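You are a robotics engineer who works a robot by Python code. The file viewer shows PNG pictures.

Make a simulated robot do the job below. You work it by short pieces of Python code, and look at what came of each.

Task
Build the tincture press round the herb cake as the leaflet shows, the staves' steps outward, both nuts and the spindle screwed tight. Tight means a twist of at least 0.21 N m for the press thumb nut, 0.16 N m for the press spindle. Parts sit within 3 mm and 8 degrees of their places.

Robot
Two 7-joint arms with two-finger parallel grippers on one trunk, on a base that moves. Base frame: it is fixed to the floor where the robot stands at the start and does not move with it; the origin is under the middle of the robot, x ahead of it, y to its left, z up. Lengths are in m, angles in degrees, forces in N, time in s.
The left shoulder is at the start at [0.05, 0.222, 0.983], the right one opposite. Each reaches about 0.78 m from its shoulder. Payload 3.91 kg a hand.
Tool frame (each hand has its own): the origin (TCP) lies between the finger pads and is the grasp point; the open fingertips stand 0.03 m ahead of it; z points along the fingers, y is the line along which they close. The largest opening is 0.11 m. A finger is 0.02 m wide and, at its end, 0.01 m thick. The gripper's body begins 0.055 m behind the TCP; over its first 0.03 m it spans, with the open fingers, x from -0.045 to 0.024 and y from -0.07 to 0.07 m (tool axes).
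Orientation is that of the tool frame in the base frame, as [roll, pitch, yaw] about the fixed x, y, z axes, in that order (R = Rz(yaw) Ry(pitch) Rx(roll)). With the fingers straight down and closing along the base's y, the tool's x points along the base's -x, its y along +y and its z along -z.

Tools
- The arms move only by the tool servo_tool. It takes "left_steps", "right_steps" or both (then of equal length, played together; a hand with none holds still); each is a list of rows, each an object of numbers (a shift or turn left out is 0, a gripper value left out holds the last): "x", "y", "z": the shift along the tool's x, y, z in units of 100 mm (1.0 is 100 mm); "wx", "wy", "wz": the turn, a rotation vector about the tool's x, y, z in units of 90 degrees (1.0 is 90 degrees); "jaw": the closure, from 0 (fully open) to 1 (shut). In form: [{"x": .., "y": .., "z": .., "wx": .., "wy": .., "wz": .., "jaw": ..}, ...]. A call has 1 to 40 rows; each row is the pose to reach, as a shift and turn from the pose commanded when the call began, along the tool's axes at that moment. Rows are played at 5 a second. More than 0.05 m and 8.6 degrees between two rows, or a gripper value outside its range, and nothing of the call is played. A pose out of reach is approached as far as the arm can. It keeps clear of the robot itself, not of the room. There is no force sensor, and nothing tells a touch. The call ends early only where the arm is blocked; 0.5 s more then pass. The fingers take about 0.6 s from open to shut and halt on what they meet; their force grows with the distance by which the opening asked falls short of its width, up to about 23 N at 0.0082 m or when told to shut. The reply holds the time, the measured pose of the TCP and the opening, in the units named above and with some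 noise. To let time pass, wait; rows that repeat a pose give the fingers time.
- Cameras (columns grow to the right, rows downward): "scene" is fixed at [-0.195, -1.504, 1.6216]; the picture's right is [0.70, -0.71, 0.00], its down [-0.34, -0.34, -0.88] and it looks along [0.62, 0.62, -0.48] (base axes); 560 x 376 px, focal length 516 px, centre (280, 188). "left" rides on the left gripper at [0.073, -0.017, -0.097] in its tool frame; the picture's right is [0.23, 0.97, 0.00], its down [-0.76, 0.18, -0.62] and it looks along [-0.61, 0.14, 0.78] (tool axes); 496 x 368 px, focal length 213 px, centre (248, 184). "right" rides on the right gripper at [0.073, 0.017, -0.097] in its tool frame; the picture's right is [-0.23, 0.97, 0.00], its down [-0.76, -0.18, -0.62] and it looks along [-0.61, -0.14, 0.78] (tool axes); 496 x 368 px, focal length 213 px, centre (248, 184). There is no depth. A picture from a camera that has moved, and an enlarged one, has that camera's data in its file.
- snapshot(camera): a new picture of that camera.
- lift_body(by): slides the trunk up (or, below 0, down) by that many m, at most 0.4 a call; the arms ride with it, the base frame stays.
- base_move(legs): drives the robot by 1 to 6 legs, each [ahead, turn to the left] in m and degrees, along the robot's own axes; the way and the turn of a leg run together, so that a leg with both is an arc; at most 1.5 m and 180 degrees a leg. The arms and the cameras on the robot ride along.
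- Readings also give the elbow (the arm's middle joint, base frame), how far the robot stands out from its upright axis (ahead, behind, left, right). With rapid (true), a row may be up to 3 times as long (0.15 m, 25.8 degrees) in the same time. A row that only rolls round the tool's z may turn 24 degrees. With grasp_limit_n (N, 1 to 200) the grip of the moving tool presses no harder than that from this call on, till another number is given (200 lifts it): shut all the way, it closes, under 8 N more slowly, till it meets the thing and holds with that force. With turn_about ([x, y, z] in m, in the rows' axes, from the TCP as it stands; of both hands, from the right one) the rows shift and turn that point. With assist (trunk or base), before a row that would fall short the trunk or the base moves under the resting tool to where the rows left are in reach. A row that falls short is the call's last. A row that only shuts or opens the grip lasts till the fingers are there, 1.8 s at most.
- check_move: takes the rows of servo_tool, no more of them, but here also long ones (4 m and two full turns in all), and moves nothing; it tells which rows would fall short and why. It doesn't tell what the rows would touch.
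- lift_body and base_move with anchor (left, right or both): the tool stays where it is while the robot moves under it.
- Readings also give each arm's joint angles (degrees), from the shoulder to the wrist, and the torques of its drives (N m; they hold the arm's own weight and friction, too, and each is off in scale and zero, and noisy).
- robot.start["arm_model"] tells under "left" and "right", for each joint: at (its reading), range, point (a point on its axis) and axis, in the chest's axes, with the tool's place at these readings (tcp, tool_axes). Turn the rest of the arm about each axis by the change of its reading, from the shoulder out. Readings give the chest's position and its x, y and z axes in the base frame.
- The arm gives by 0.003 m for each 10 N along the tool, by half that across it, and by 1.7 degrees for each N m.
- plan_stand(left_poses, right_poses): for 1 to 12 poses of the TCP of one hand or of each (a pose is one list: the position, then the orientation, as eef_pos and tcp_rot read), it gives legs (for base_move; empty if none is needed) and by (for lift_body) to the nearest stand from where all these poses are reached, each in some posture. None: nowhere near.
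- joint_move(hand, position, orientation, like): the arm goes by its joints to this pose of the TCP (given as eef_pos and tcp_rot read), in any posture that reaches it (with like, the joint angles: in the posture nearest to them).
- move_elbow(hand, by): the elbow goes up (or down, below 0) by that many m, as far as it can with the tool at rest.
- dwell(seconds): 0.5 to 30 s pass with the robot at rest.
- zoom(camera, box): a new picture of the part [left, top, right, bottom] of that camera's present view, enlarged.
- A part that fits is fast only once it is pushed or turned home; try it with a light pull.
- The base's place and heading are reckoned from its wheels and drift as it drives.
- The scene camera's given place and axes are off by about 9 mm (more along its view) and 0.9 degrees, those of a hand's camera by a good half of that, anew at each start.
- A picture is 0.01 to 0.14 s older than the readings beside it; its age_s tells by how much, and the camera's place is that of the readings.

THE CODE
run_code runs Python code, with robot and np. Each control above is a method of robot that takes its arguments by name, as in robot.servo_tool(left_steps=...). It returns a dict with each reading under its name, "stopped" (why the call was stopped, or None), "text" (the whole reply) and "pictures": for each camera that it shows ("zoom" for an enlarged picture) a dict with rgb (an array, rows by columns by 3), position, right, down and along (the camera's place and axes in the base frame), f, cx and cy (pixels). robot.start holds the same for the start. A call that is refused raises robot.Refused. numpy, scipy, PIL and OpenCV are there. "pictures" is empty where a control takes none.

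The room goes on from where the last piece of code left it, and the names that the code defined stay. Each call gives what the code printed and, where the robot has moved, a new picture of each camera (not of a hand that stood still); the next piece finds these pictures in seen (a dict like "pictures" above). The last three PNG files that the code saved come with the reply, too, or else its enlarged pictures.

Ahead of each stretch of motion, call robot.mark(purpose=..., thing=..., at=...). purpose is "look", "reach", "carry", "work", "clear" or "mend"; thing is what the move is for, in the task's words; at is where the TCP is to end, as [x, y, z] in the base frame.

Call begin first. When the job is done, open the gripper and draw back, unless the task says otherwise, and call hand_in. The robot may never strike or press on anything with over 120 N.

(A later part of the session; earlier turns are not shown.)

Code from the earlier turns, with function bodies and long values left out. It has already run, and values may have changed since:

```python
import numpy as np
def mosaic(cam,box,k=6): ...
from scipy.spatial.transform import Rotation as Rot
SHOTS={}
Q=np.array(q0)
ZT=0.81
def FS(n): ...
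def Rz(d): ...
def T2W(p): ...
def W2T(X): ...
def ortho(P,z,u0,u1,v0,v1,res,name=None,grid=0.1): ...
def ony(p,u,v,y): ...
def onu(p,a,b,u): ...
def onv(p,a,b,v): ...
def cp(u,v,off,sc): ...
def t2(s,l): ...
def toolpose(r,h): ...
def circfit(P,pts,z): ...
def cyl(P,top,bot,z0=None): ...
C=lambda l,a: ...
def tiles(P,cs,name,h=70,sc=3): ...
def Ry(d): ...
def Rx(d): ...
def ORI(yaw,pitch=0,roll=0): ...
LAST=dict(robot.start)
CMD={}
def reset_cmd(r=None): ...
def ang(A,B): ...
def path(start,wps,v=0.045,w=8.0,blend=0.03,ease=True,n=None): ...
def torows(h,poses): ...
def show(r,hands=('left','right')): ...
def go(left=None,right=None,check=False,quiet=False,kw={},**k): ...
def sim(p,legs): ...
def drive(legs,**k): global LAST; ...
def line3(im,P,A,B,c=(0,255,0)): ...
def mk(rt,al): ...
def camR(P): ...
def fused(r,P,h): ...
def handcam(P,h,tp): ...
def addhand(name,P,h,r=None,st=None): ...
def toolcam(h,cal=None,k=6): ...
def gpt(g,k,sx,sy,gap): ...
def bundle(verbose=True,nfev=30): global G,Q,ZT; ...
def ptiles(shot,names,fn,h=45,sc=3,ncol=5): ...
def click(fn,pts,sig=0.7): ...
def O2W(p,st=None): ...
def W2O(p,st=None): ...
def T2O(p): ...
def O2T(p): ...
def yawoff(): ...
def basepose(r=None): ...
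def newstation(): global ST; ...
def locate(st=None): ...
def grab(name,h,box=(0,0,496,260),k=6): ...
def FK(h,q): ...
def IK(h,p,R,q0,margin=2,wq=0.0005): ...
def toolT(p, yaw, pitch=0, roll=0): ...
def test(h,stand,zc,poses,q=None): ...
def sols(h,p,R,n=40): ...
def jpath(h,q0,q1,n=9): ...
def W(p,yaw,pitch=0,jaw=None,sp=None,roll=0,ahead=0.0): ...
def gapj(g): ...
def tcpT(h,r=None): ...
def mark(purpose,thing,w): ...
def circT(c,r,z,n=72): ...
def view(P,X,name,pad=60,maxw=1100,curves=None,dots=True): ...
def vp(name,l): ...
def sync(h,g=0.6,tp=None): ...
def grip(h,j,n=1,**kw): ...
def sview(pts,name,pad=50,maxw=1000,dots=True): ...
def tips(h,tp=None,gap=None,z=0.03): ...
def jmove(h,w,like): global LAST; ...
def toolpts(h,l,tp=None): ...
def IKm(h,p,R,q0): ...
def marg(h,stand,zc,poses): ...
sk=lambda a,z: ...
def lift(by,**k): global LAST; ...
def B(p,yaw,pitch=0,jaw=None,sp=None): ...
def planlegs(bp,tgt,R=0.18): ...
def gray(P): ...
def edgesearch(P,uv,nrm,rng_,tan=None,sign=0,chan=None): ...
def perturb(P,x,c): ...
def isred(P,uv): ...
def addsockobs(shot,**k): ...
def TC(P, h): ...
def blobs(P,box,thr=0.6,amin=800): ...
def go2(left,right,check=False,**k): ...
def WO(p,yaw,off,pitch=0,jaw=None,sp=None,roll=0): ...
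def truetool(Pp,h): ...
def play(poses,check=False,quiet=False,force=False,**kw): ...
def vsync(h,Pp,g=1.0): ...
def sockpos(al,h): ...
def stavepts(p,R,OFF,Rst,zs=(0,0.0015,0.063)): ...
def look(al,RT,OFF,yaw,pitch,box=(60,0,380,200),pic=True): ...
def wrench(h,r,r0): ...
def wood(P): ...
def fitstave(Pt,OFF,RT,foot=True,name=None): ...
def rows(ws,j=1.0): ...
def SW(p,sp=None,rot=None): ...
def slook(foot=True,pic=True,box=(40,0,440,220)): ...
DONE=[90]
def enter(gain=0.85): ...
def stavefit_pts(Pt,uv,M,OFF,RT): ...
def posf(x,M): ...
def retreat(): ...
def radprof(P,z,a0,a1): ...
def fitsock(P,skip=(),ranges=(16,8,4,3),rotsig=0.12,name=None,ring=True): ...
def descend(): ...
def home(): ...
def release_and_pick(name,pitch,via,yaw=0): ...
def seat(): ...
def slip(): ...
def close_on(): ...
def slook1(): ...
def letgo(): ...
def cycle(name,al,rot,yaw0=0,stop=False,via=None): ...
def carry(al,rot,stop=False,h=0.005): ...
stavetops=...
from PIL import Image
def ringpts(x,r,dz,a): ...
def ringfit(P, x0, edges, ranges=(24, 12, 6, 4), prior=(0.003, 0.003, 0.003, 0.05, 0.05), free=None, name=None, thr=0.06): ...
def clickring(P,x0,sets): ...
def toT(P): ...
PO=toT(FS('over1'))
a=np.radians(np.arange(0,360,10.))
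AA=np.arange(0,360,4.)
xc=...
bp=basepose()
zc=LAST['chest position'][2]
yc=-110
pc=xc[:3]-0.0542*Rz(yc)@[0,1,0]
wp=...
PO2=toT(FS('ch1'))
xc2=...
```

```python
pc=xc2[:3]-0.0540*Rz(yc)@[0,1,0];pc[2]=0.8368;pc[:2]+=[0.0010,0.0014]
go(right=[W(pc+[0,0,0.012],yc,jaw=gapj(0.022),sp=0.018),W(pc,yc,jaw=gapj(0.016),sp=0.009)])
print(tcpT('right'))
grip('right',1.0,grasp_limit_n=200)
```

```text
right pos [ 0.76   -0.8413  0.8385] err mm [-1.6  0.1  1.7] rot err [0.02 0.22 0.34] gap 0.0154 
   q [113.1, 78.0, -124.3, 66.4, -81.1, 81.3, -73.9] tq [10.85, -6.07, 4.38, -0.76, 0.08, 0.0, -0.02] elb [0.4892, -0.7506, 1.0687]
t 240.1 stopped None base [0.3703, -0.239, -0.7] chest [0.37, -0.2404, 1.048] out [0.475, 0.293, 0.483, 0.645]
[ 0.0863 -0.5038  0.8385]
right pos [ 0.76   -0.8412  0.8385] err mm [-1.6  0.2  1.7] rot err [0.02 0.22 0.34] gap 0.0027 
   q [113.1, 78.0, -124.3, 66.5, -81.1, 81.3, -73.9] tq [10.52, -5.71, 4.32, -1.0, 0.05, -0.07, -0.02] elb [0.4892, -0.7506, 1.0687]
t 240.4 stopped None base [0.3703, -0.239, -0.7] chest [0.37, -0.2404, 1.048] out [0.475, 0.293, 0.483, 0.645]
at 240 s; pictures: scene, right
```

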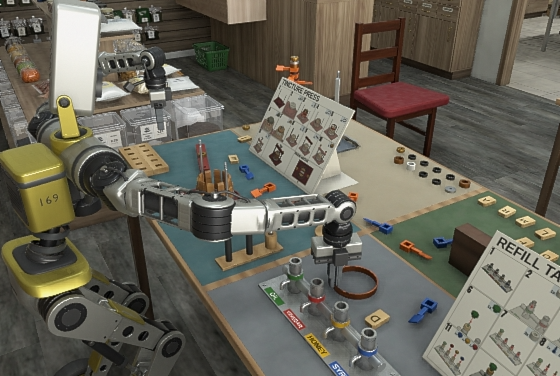

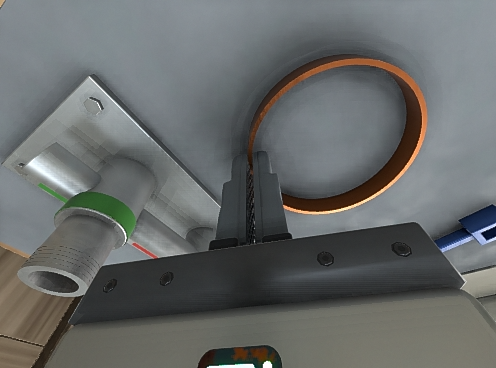

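```python
mark('carry','copper hoop',W([-0.054,0,0.934],-90))
go(right=[W(pc+[0,0,0.02],yc,sp=0.015),W(pc+[0.0,0.015,0.08],yc,sp=0.035)])
P=grab('ch2','right',(230,20,470,240));Pt=TC(SHOTS['ch2'],'right')
A1=np.arange(-55,195,3.)
xk=ringfit(Pt,np.array([-0.001,0.0538,0.0222,0.01,0]),[(0.0556,0,A1),(0.0528,0,A1),(0.0528,0.016,np.arange(45,195,3.)),(0.0556,0.016,np.arange(-55,5,3.))],ranges=(14,8,5,3),free=[[1e-4,1e-5],[1e-4,1e-5],[1e-4,3e-4],[1e-4,3e-4]],name='v1.png')
```

```text
right pos [ 0.7644 -0.826   0.9163] err mm [ 0.   0.7 -0.5] rot err [-0.02  0.36  0.34] gap 0.0027 
   q [121.3, 77.4, -118.4, 68.4, -84.9, 94.7, -70.8] tq [11.1, -8.14, 4.91, -0.89, 0.15, -0.09, 0.0] elb [0.4908, -0.7492, 1.0863]
t 241.8 stopped None base [0.3703, -0.239, -0.7] chest [0.3701, -0.2404, 1.0479] out [0.48, 0.293, 0.483, 0.629]
n 238 inl 237 med 0.22 x mm [-0.04 53.85 22.43] tilt [0.71 0.12] dr,dz [-0.05 -0.01  0.04  0.01  0.05 -0.01 -0.03 -0.07]
at 242 s; pictures: scene, right, v1.png
```

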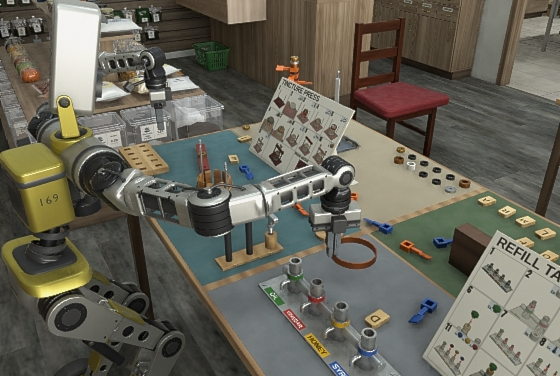

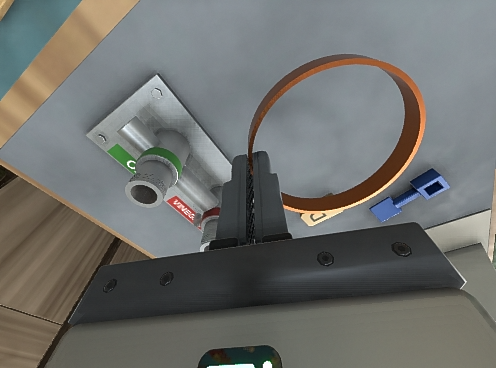

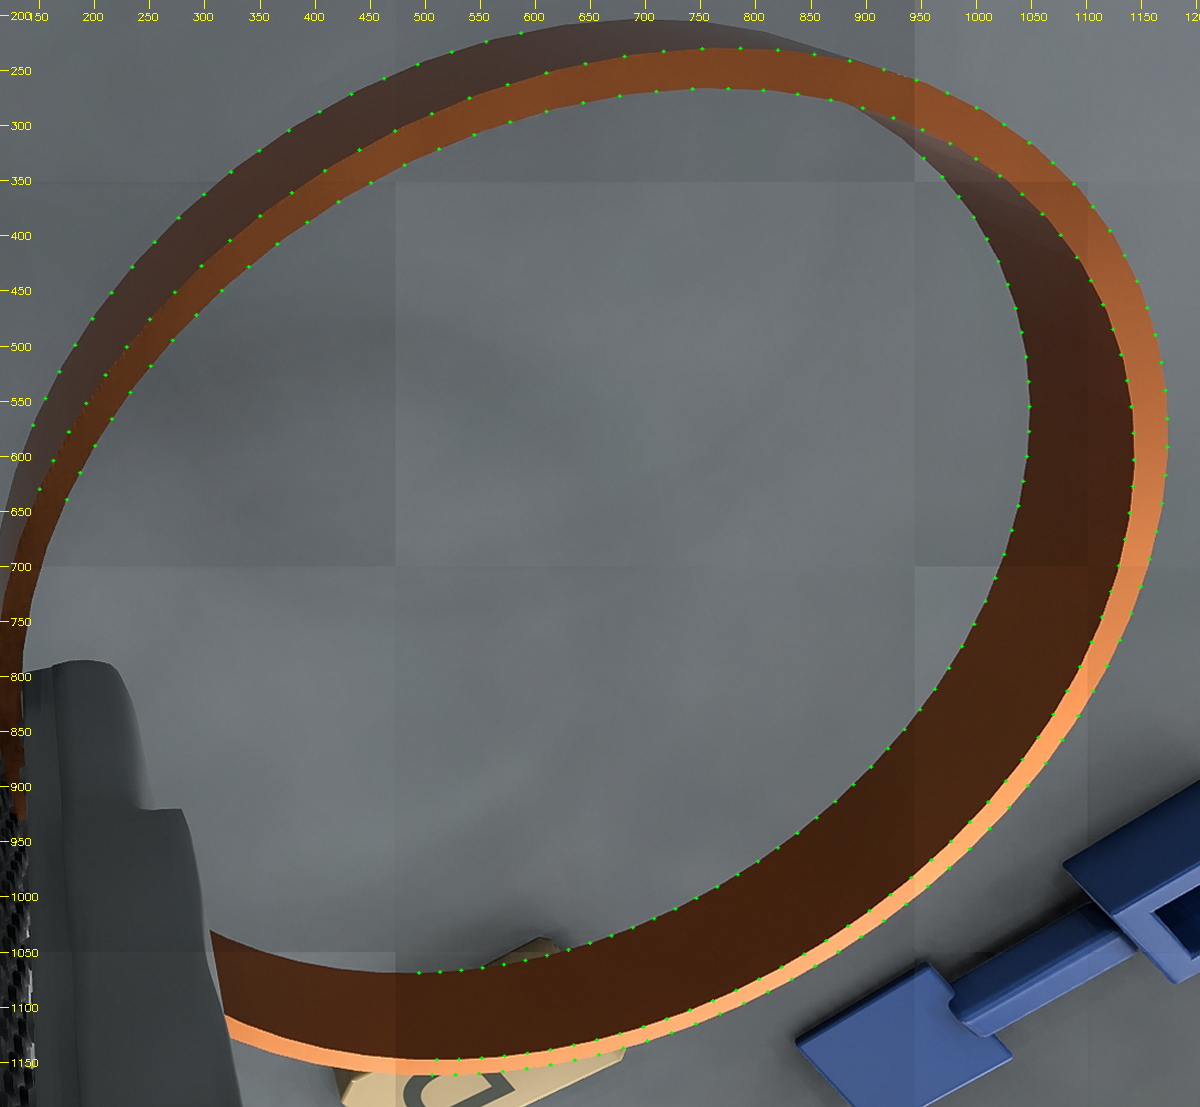

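```python
nk=Rot.from_rotvec([xk[3],xk[4],0]).as_matrix()[:,2];offk=xk[:3]+0.016*nk
print(ORI(-90,0,0.7)@nk,ORI(-90,0,-0.7)@nk)
rl=0.7 if abs((ORI(-90,0,0.7)@nk)[0])<abs((ORI(-90,0,-0.7)@nk)[0]) else -0.7
corr=np.array([0.0012,-0.0010,0])
wp=[WO([0.12,-0.42,0.965],-106,offk),WO([0.03,-0.15,1.025],-94,offk),WO(corr+[0,0,1.012],-90,offk,roll=rl),WO(corr+[0,0,0.985],-90,offk,sp=0.02,roll=rl),WO(corr+[0,0,0.913],-90,offk,sp=0.026,roll=rl)]
go(right=wp,v=0.042)
def lookhoop(n):
    P=grab(n,'right',(200,0,496,240))
    Pp,info,x=fitsock(FS(n),skip=DONE);print(info)
    p,R=truetool(Pp,'right');Pt=TC(SHOTS[n],'right')
    x=ringfit(Pt,xk[:5],[(0.0556,0,A1),(0.0528,0,A1),(0.0528,0.016,np.arange(45,195,3.))],ranges=(8,5,3),free=[[1e-4,1e-5],[1e-4,1e-5],[1e-4,3e-4]])
    nk=Rot.from_rotvec([x[3],x[4],0]).as_matrix()[:,2];c=W2T(p+R@(x[:3]+0.016*nk))
    print('hoop bottom centre',c,'axis',Rz(-Q[3])@R@nk,'tcp',W2T(p));view(Pp,np.vstack([stavetops(),circT([0,0],0.068,Q[2],48)]),'v1.png');return c
c=lookhoop('ch3')
```

```text
[-0.0001  0.0021 -1.    ] [-0.0245  0.0021 -0.9997]
right pos [ 0.7147 -0.3219  0.9496] err mm [-1.3 -0.4 -1.2] rot err [-0.28  0.15  0.34] gap 0.0027 
   q [123.3, 29.4, -107.6, 116.7, -64.5, 78.1, -0.3] tq [14.72, 0.51, 4.57, -2.7, 0.03, -0.07, -0.04] elb [0.6438, -0.595, 1.1935]
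t 246.0 stopped None base [0.3703, -0.239, -0.7] chest [0.3694, -0.2397, 1.0497] out [0.423, 0.293, 0.484, 0.416]
{'n': 59, 'inl': 59, 'ring': 59, 'med': 0.31, 'd': array([-0.02,  0.06,  0.12]), 'rot': array([ 0.01,  0.02, -0.  ]), 'ks': []}
n 218 inl 217 med 0.2 x mm [-0.03 53.81 22.54] tilt [0.98 0.18] dr,dz [-0.06 -0.    0.02  0.    0.04 -0.08]
hoop bottom centre [ 0.0002 -0.001   0.9122] axis [-0.0076 -0.0031 -1.    ] tcp [-0.0537 -0.0011  0.9502]
at 246 s; pictures: scene, right, v1.png
```

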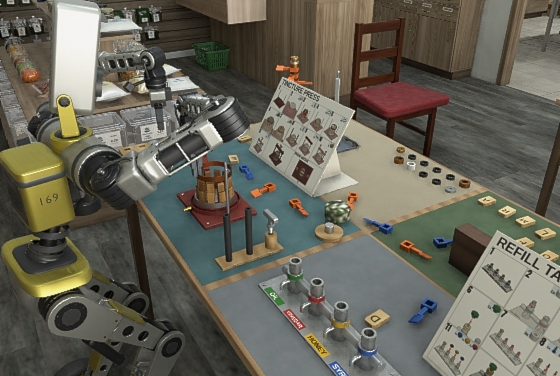

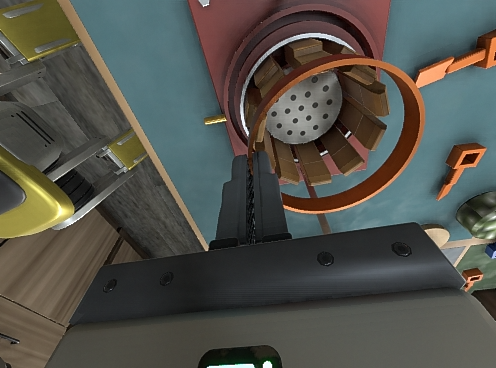

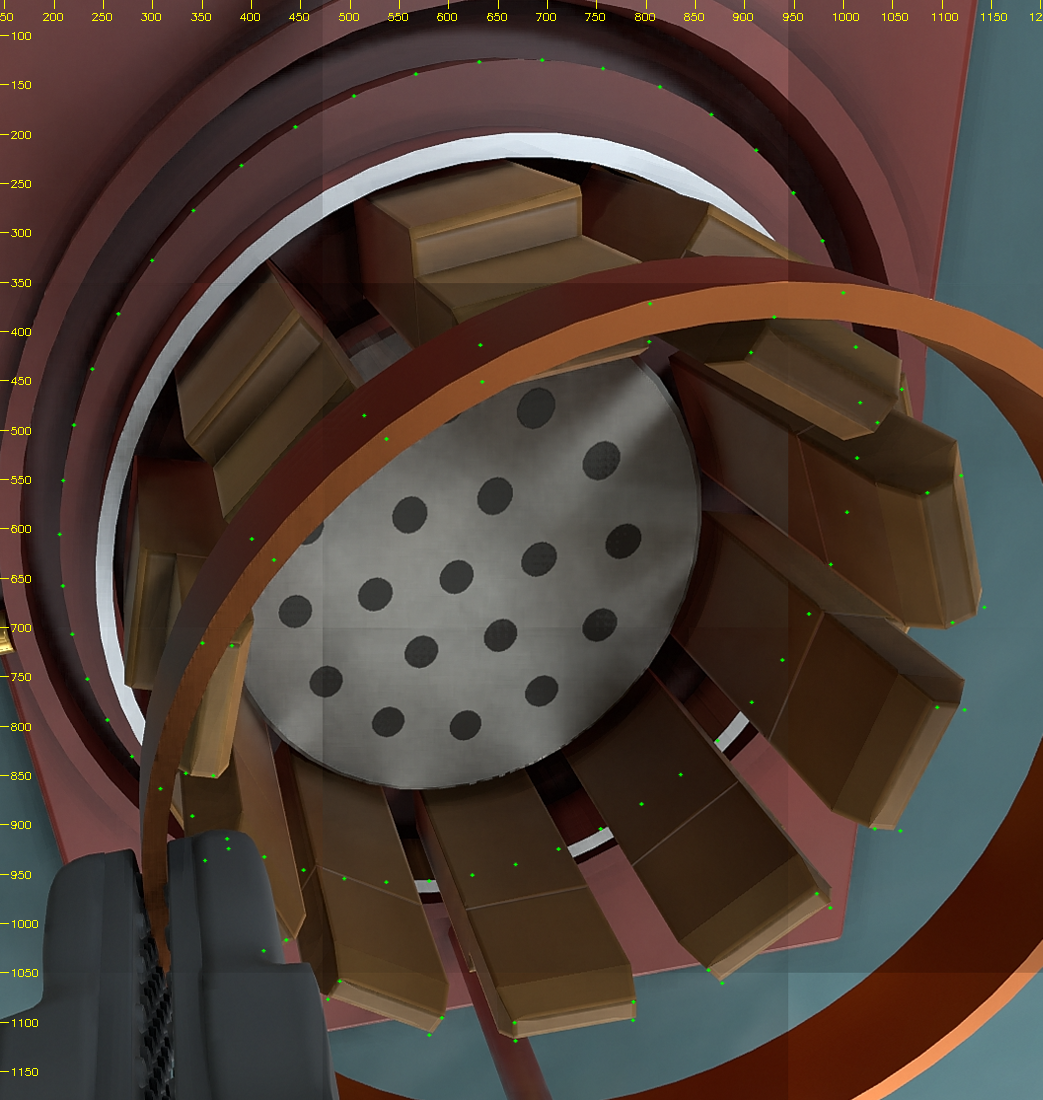

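```python
corr=corr+[0,0.0009,0]
go(right=[WO(corr+[0,0,0.904],-90,offk,sp=0.008,roll=rl),WO(corr+[0,0,0.8958],-90,offk,sp=0.005,roll=rl)])
c=lookhoop('ch4')
```

```text
right pos [ 0.716  -0.3204  0.9336] err mm [-0.2  0.2  0. ] rot err [-0.28  0.15  0.34] gap 0.0027 
   q [121.6, 29.0, -108.9, 117.6, -66.9, 76.3, 0.8] tq [14.47, 0.56, 4.36, -2.49, -0.02, -0.12, -0.03] elb [0.6468, -0.5936, 1.1874]
t 247.2 stopped None base [0.3703, -0.239, -0.7] chest [0.3694, -0.2397, 1.0497] out [0.423, 0.293, 0.484, 0.414]
{'n': 59, 'inl': 59, 'ring': 59, 'med': 0.32, 'd': array([-0.41, -0.91, -0.58]), 'rot': array([0.02, 0.04, 0.  ]), 'ks': []}
n 205 inl 199 med 0.22 x mm [-0.03 53.82 22.55] tilt [0.99 0.19] dr,dz [-0.05 -0.    0.01  0.    0.04 -0.09]
hoop bottom centre [ 0.0003 -0.0003  0.8954] axis [-0.0083 -0.0016 -1.    ] tcp [-0.0536 -0.0005  0.9334]
at 247 s; pictures: scene, right, v1.png
```

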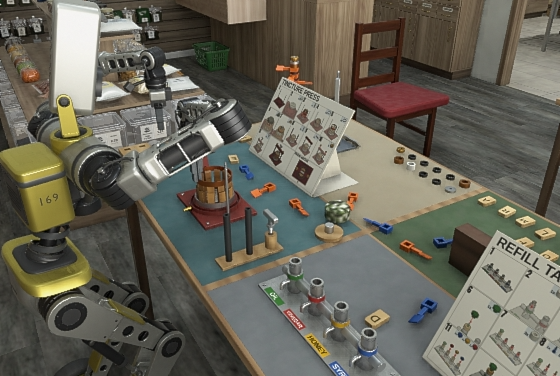

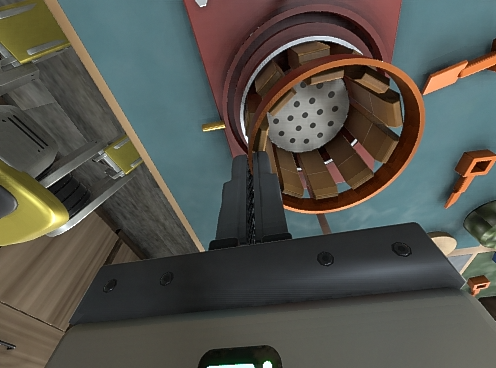

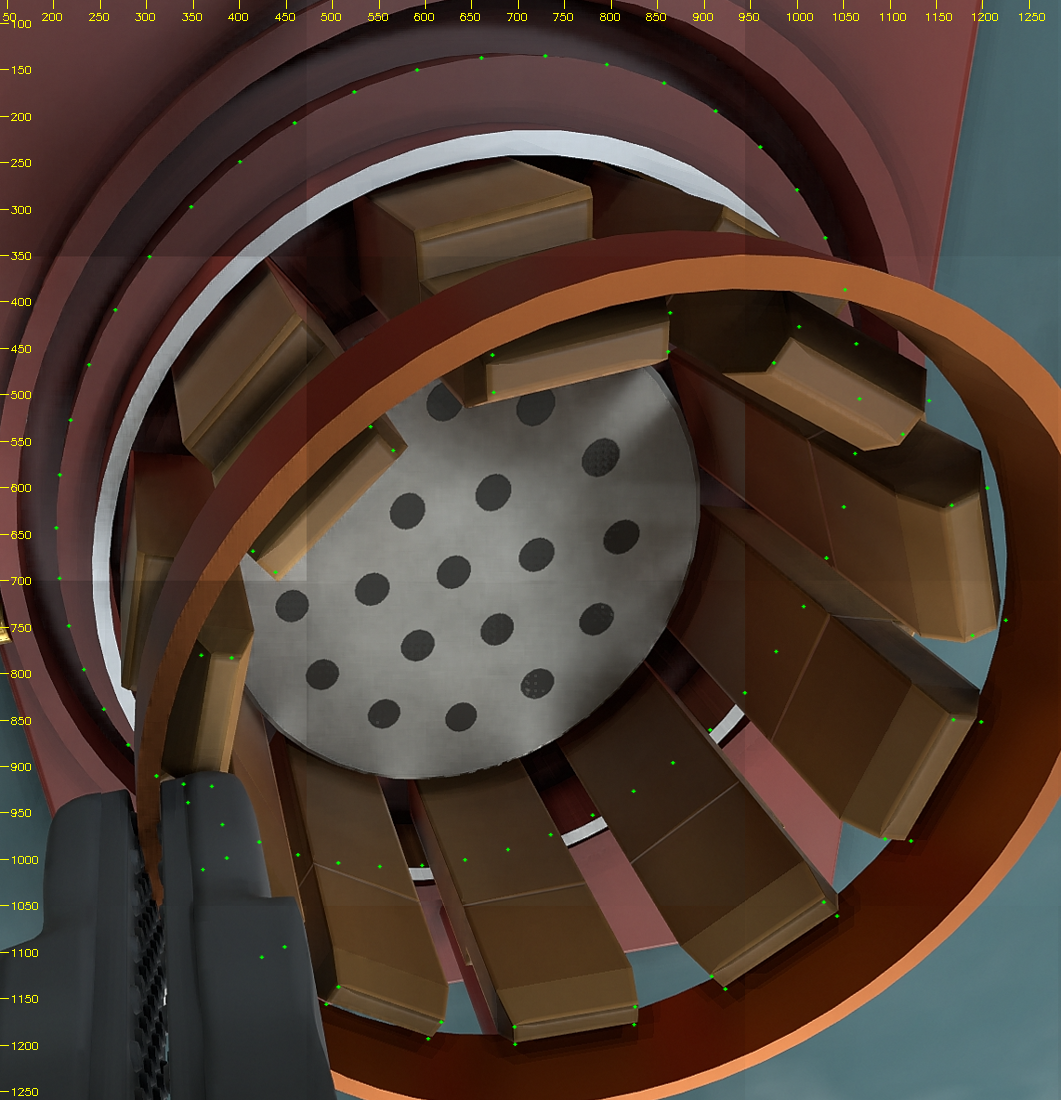

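```python
mark('clear','copper hoop',CMD['right'])
grip('right',gapj(0.03))
P=grab('ch5','right',(200,0,496,240))
Pp,info,x=fitsock(FS('ch5'),skip=DONE);print(info);PT=toT(Pp)
Image.fromarray(P['rgb']).resize((1184,960)).save('v2.png')
xr=ringfit(PT,np.array([0,0,0.8895,0,0.]),[(0.0556,0,np.arange(-20,170,3.)),(0.0528,0,np.arange(100,170,3.))],ranges=(14,8,5,3),prior=(.001,.001,.003,.03,.03),name='v1.png')
```

```text
right pos [ 0.7148 -0.3211  0.9343] err mm [-1.4 -0.5  0.7] rot err [-0.02 -0.1   0.34] gap 0.0304 
   q [121.7, 29.4, -108.7, 117.9, -67.1, 76.0, 0.8] tq [14.86, 0.02, 4.04, -2.22, 0.06, -0.06, 0.05] elb [0.648, -0.5947, 1.1858]
t 247.8 stopped None base [0.3703, -0.239, -0.7] chest [0.3693, -0.2396, 1.0497] out [0.423, 0.293, 0.484, 0.416]
{'n': 54, 'inl': 54, 'ring': 54, 'med': 0.31, 'd': array([ 0.28,  0.64, -0.71]), 'rot': array([0.01, 0.03, 0.  ]), 'ks': []}
n 85 inl 83 med 0.27 x mm [  0.09  -0.25 890.19] tilt [-0.05 -0.07] dr,dz [-0.04  0.    0.04 -0.  ]
at 248 s; pictures: scene, right, v2.png, v1.png
```

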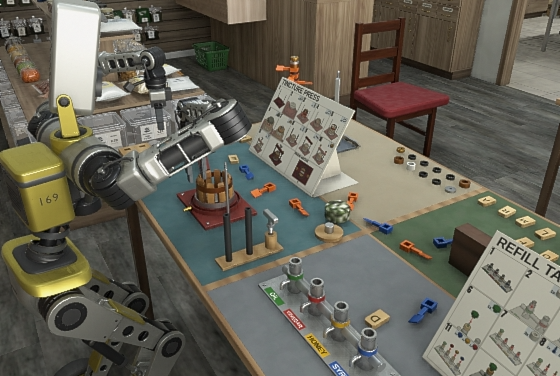

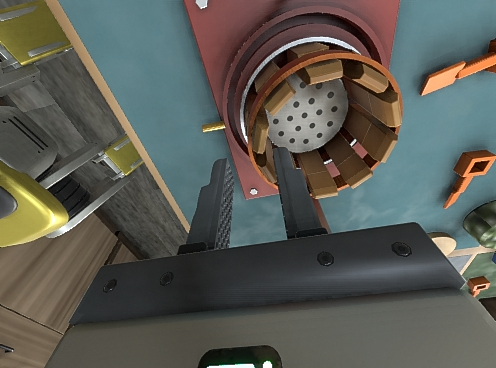

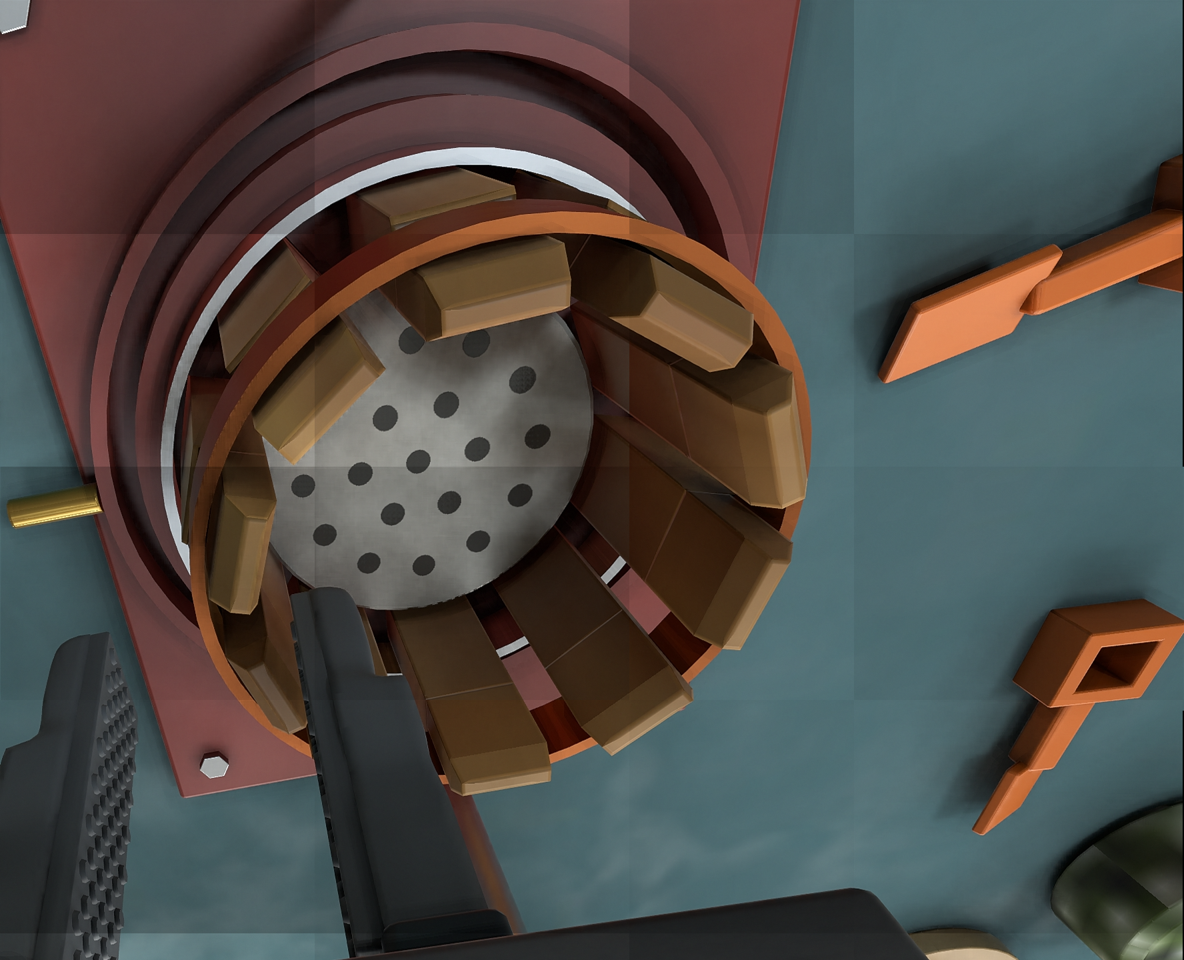

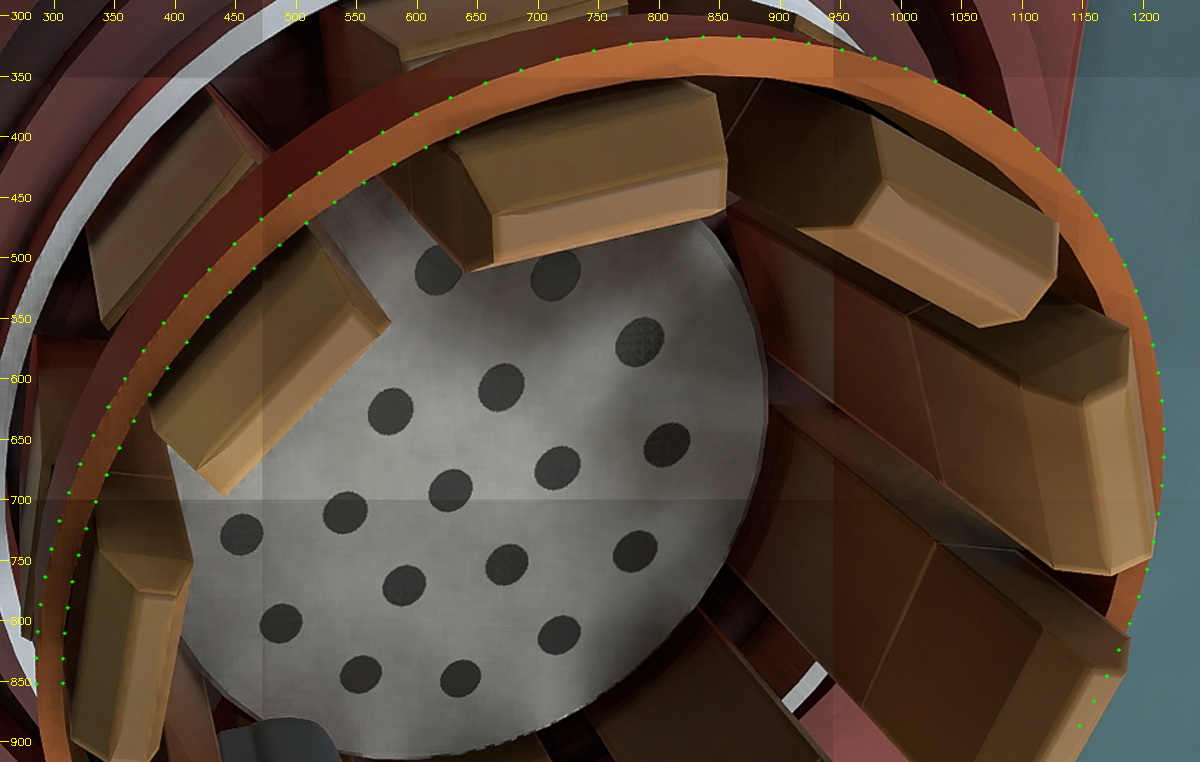

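```python
bp=basepose();zc=LAST['chest position'][2]
for pit in(0,5,10,15,20):
    print(pit,marg('right',bp,zc,[([0.285,-0.246,0.86],-5,pit),([0.285,-0.246,0.92],-5,pit),([0.21,-0.308,0.845],-10,pit),([0,0,0.935],20,pit),([0,0,1.03],20,pit)]))
    test('right',bp,zc,[([0.1,-0.15,1.0],-20,pit),([0.285,-0.246,0.86],-5,pit)])
a=np.radians(np.arange(0,360,10.))
X=np.vstack([ringpts(np.array([0.285,-0.246,ZT,0,0.]),0.0375,z,a) for z in(0.004,0.035)])
P=grab('ck1','right',(420,130,496,260));PT=toT(FS('ck1'))
print(view(PO,X,'v2.png',pad=40));print(view(PT,X,'v1.png',pad=40))
S=mosaic('scene',[290,180,370,250],6);Image.fromarray(S['rgb']).resize((960,840)).save('v3.png')
```

```text
0 7:-99 7:-99 7:16 6:31 6:24
right [0.1, -0.15, 1.0] -20 0 err 0.0 0.0 [ 119.   46. -105.   89.  -70.   96. -109.] elbow [-0.09 -0.36  1.15]
right [0.285, -0.246, 0.86] -5 0 err 10.5 4.0 [  90.   23.  -91.   17.  -90.   86. -170.] elbow [-0.03 -0.24  1.05]
5 7:-99 7:-99 7:20 6:33 6:26
right [0.1, -0.15, 1.0] -20 5 err 0.0 0.0 [ 121.   47. -108.   93.  -74.   93. -107.] elbow [-0.1  -0.36  1.16]
right [0.285, -0.246, 0.86] -5 5 err 3.3 1.3 [  90.   24.  -91.   18.  -90.   84. -170.] elbow [-0.03 -0.25  1.05]
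10 7:8 7:6 7:24 4:29 6:28
right [0.1, -0.15, 1.0] -20 10 err 0.0 0.0 [ 124.   48. -110.   97.  -77.   91. -104.] elbow [-0.11 -0.37  1.16]
right [0.285, -0.246, 0.86] -5 10 err 0.0 0.0 [  95.   29. -109.   31.  -77.   76. -164.] elbow [-0.03 -0.27  1.07]
15 7:15 7:13 7:28 4:25 6:30
right [0.1, -0.15, 1.0] -20 15 err 0.0 0.0 [ 126.   48. -112.  101.  -81.   88. -101.] elbow [-0.11 -0.37  1.17]
right [0.285, -0.246, 0.86] -5 15 err 0.0 0.0 [  97.   35. -111.   43.  -79.   69. -157.] elbow [-0.04 -0.3   1.07]
20 7:20 7:19 7:33 4:21 4:29
right [0.1, -0.15, 1.0] -20 20 err 0.0 0.0 [ 129.   48. -115.  105.  -84.   86.  -98.] elbow [-0.12 -0.37  1.18]
right [0.285, -0.246, 0.86] -5 20 err 0.0 0.0 [  99.   39. -114.   52.  -83.   63. -151.] elbow [-0.05 -0.32  1.08]
([1485, 0, 1956, 324], 2.335456475583864)
([215, 369, 456, 739], 2.972972972972973)
at 248 s; pictures: v2.png, v1.png, v3.png
```

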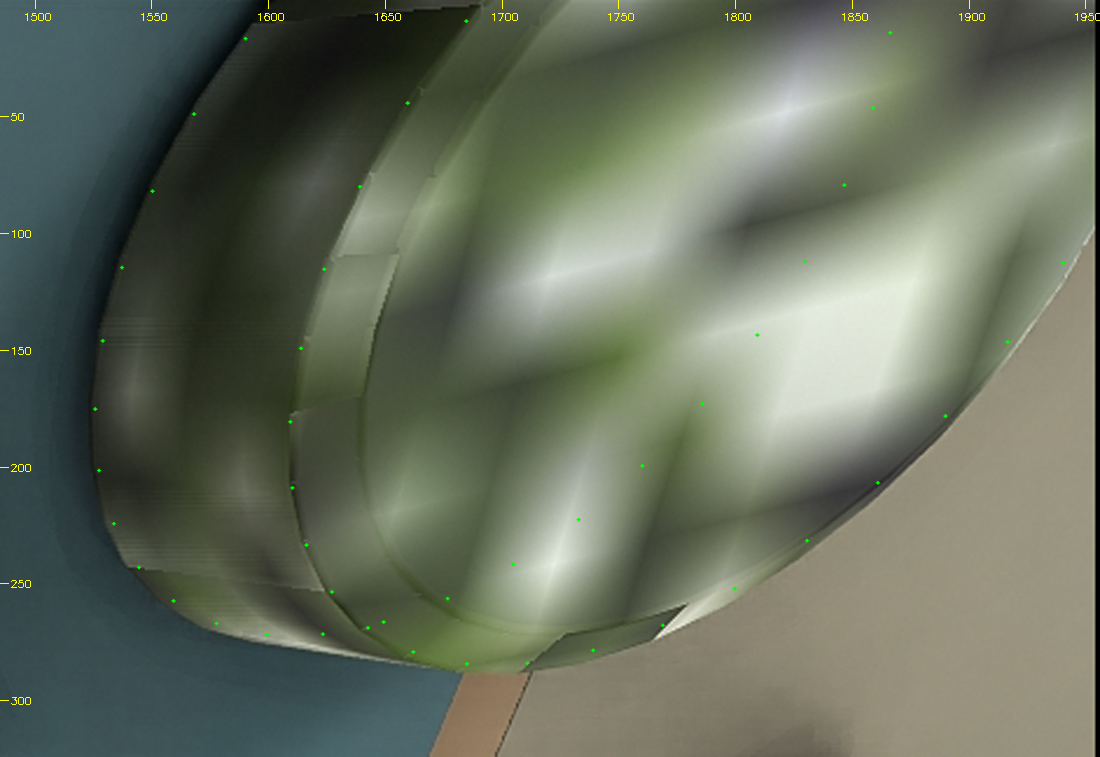

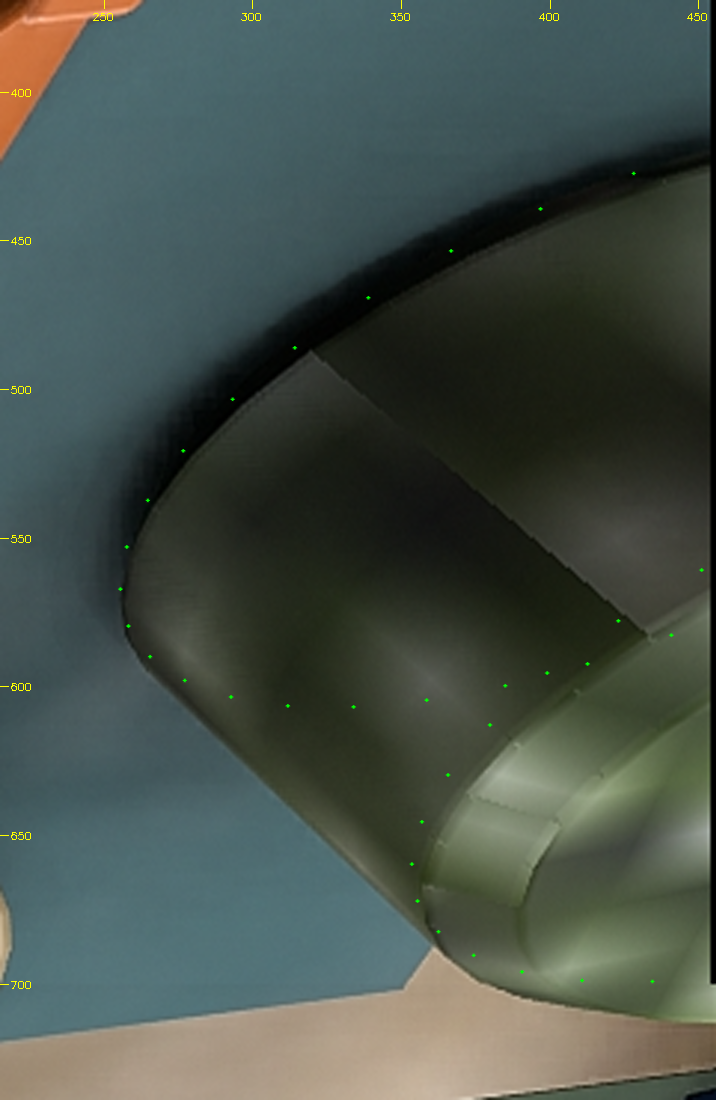

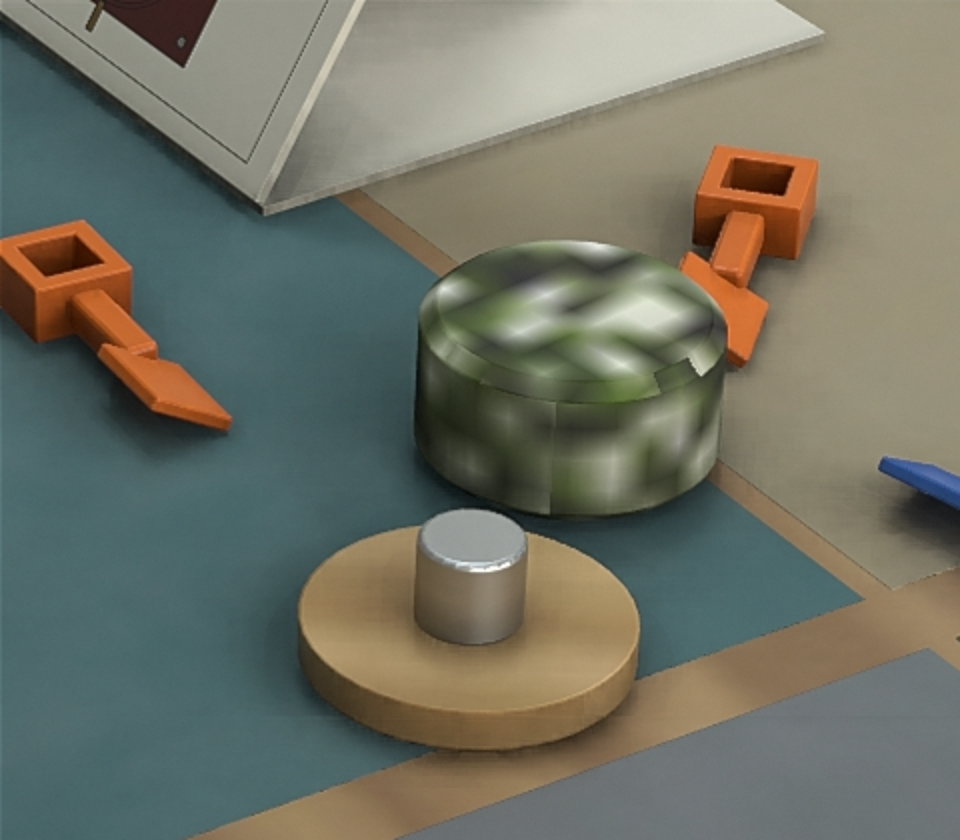

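```python
ck=np.array([0.2858,-0.2462,ZT+0.039-0.0125]);yk=-12;pk=15
wp=[W([-0.045,-0.003,0.975],-88),W([0.06,-0.05,1.0],-62,4),W([0.22,-0.21,0.95],-20,13,jaw=gapj(0.10)),W(ck+[0,0,0.034],yk,pk,ahead=0.03,sp=0.03)]
mark('reach','herb cake',W(ck,yk,pk,ahead=0.03))
go(right=wp)
P=grab('ck2','right',(140,30,360,240));PT=toT(FS('ck2'))
xq=ringfit(PT,np.r_[ck[:2],ZT+0.039,0,0],[(0.0375,-0.004,np.arange(110,250,4.)),(0.0335,0,np.r_[np.arange(-50,50,4.),np.arange(110,250,4.)]),(0.0375,-0.035,np.arange(130,220,4.))],ranges=(12,6,4),prior=(.003,.003,.001,.003,.003),free=[[3e-4,1e-3],[1e-3,1e-5],[3e-4,1e-3]],name='v1.png',thr=0.02)
p,R=toolpose(LAST,'right');print(O2T(p+R[:,2]*0.03),ck)
```

```text
right pos [ 0.9964 -0.6224  0.8904] err mm [-0.  -0.4  0.4] rot err [-0.25 -0.11  0.29] gap 0.0996 
   q [99.1, 36.7, -106.3, 47.7, -85.6, 74.1, -147.4] tq [22.26, -1.05, 3.57, -1.38, -0.08, -0.25, 0.01] elb [0.6631, -0.6291, 1.0854]
t 251.1 stopped None base [0.3703, -0.239, -0.7] chest [0.3699, -0.2407, 1.052] out [0.669, 0.293, 0.484, 0.45]
n 117 inl 93 med 0.64 x mm [ 283.59 -245.52  841.63] tilt [-0.03 -0.07] dr,dz [ 0.08  0.89 -0.05  0.    0.2  -0.03]
[ 0.2859 -0.2467  0.8614] [ 0.2858 -0.2462  0.827 ]
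at 251 s; pictures: scene, right, v1.png
```

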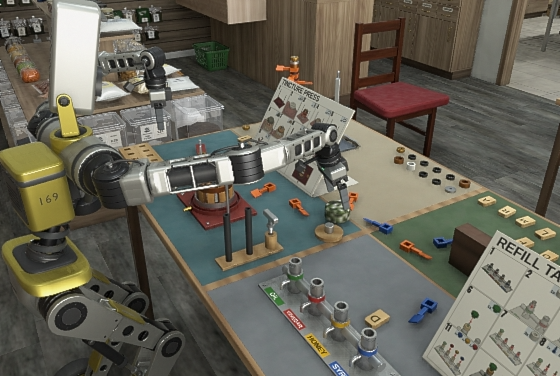

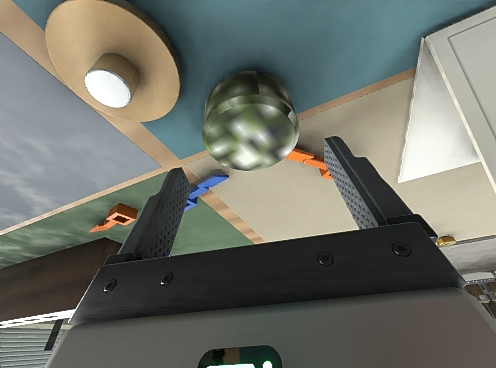

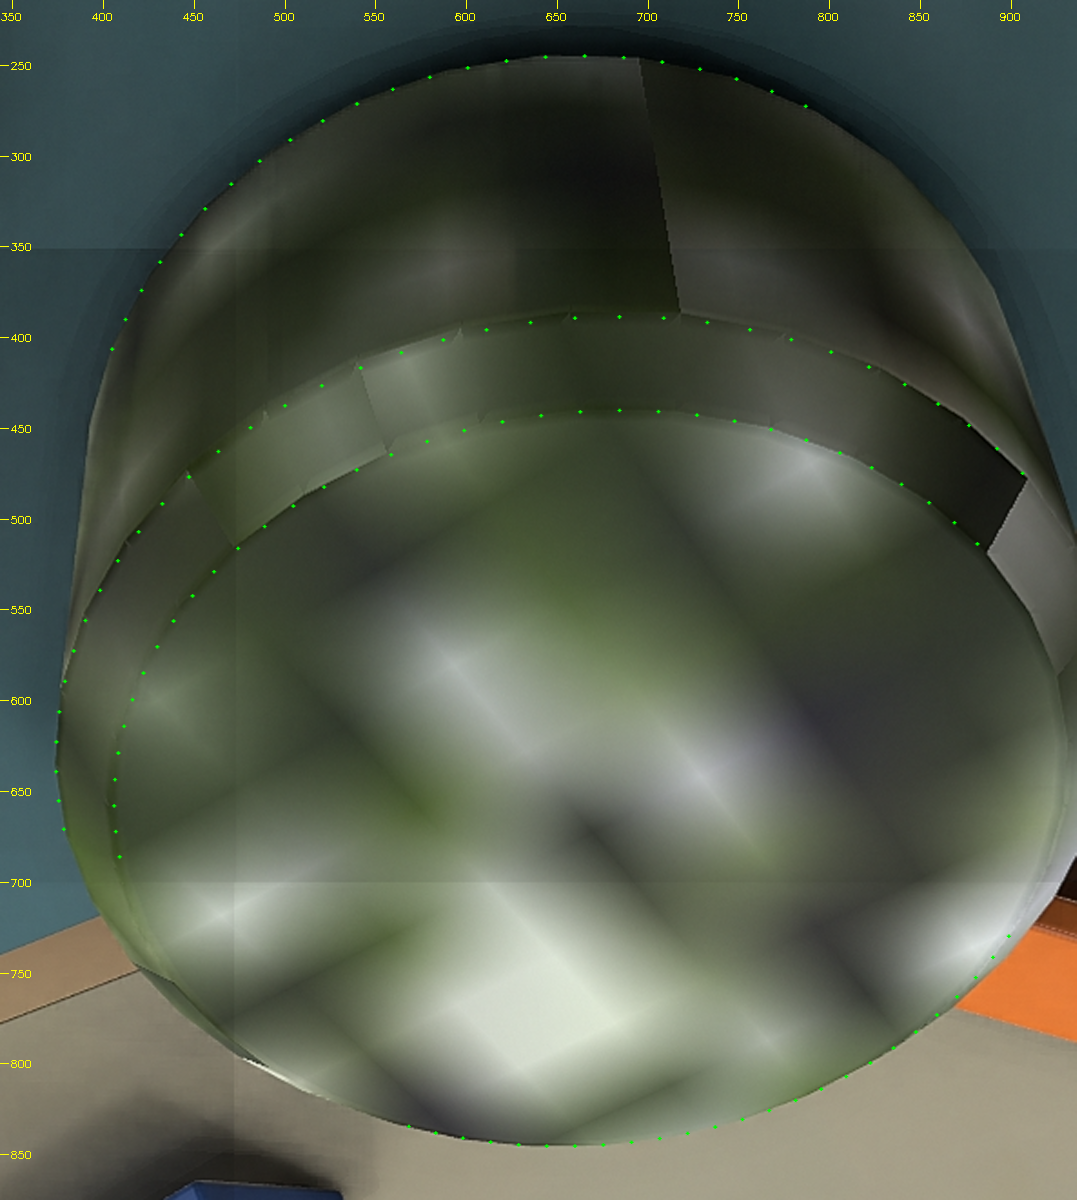

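```python
grab('fo0','right',(30,0,200,140))
ck=np.array([0.2850,-0.2456,0.8282])
go(right=[W(ck+[0,0,0.012],yk,pk,ahead=0.03,sp=0.018,jaw=gapj(0.094)),W(ck,yk,pk,ahead=0.03,sp=0.009,jaw=gapj(0.088))])
p,R=toolpose(LAST,'right');print(O2T(p+R[:,2]*0.03),ck)
grip('right',1.0,grasp_limit_n=14)
```

```text
right pos [ 0.9949 -0.6202  0.8578] err mm [-0.9  1.1  0.6] rot err [-0.17 -0.15  0.42] gap 0.0875 
   q [95.8, 37.0, -106.6, 48.6, -86.4, 70.5, -146.3] tq [21.05, -1.12, 3.65, -1.58, 0.02, -0.14, -0.03] elb [0.6618, -0.6284, 1.07]
t 252.5 stopped None base [0.3703, -0.239, -0.7] chest [0.3699, -0.2408, 1.052] out [0.666, 0.293, 0.484, 0.451]
[ 0.2841 -0.2447  0.8288] [ 0.285  -0.2456  0.8282]
right pos [ 0.995  -0.6202  0.8579] err mm [-0.8  1.1  0.7] rot err [-0.17 -0.15  0.42] gap 0.0754 
   q [95.8, 36.9, -106.6, 48.5, -86.4, 70.5, -146.3] tq [21.14, -0.78, 3.55, -1.46, 0.02, -0.18, 0.01] elb [0.6618, -0.6284, 1.07]
t 253.2 stopped None base [0.3703, -0.239, -0.7] chest [0.3699, -0.2408, 1.052] out [0.664, 0.293, 0.484, 0.451]
at 253 s; pictures: scene, right, 2673_zoom.png, 2674_zoom.png, 2675_zoom.png
```

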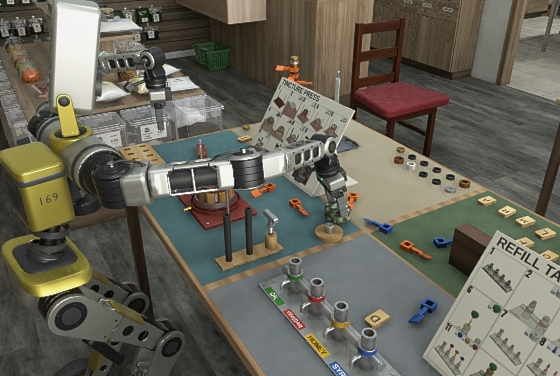

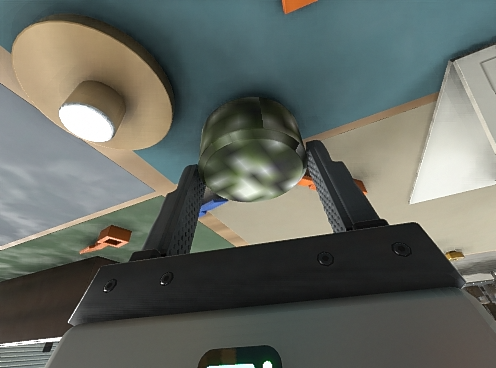

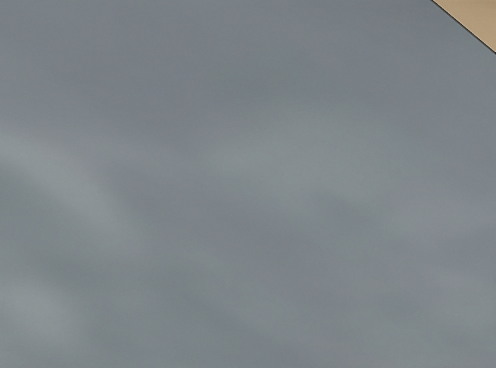

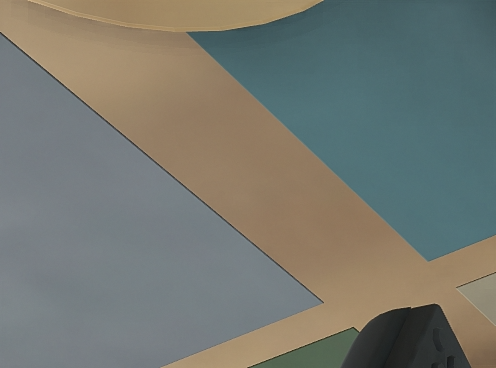

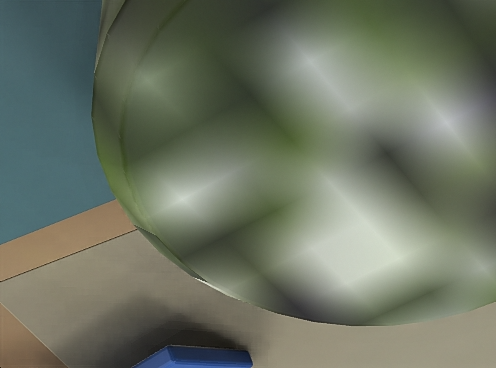

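```python
Rk=ORI(yk,pk);offc=np.array([0,0,0.03])+Rk.T@np.array([0.0005,0,ZT-0.8288])
wp=[WO([0.285,-0.2456,ZT+0.025],yk,offc,pk,sp=0.018),WO([0.24,-0.19,0.90],yk,offc,pk),WO([0.09,-0.03,0.935],yk+4,offc,pk),WO([0.01,0,0.928],yk+6,offc,pk,sp=0.035),WO([0,0,0.914],yk+6,offc,pk,sp=0.015)]
mark('carry','herb cake',WO([0,0,0.878],yk+6,offc,pk))
go(right=wp,v=0.042)
def fitcake(P,x0,name=None):
    return ringfit(P,x0,[(0.0377,-0.0035,np.arange(100,260,4.)),(0.0337,0,np.r_[np.arange(-50,50,4.),np.arange(110,250,4.)]),(0.0377,-0.036,np.arange(130,220,4.))],ranges=(12,6,4),prior=(.003,.003,.002,.03,.03),free=[[2e-4,5e-4],[5e-4,1e-5],[2e-4,5e-4]],name=name,thr=0.02)
P=grab('ck3','right',(120,0,400,240))
Pp,info,x=fitsock(FS('ck3'),skip=DONE,name='v2.png');print(info)
p,R=truetool(Pp,'right');c=W2T(p+R@offc);print(c)
xq=fitcake(toT(Pp),np.r_[c+[0,0,0.04],0,0],'v1.png')
```

```text
right pos [ 0.757  -0.328   0.9713] err mm [-3.3 -0.   0. ] rot err [-0.03 -0.1   0.34] gap 0.0752 
   q [120.6, 29.2, -102.1, 116.0, -79.5, 84.4, -80.4] tq [14.53, 0.69, 4.65, -2.56, -0.22, -0.06, -0.04] elb [0.6485, -0.5928, 1.1854]
t 256.5 stopped None base [0.3703, -0.239, -0.7] chest [0.3685, -0.2402, 1.0516] out [0.423, 0.293, 0.484, 0.412]
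{'n': 58, 'inl': 58, 'ring': 58, 'med': 0.37, 'd': array([ 0.24,  0.14, -0.47]), 'rot': array([-0.02,  0.01, -0.  ]), 'ks': []}
[-0.0029 -0.0004  0.9127]
n 121 inl 100 med 0.4 x mm [ -3.92  -0.34 952.96] tilt [0.19 0.18] dr,dz [ 0.07 -0.4   0.05  0.   -0.04  0.12]
at 256 s; pictures: scene, right, v2.png, v1.png
```

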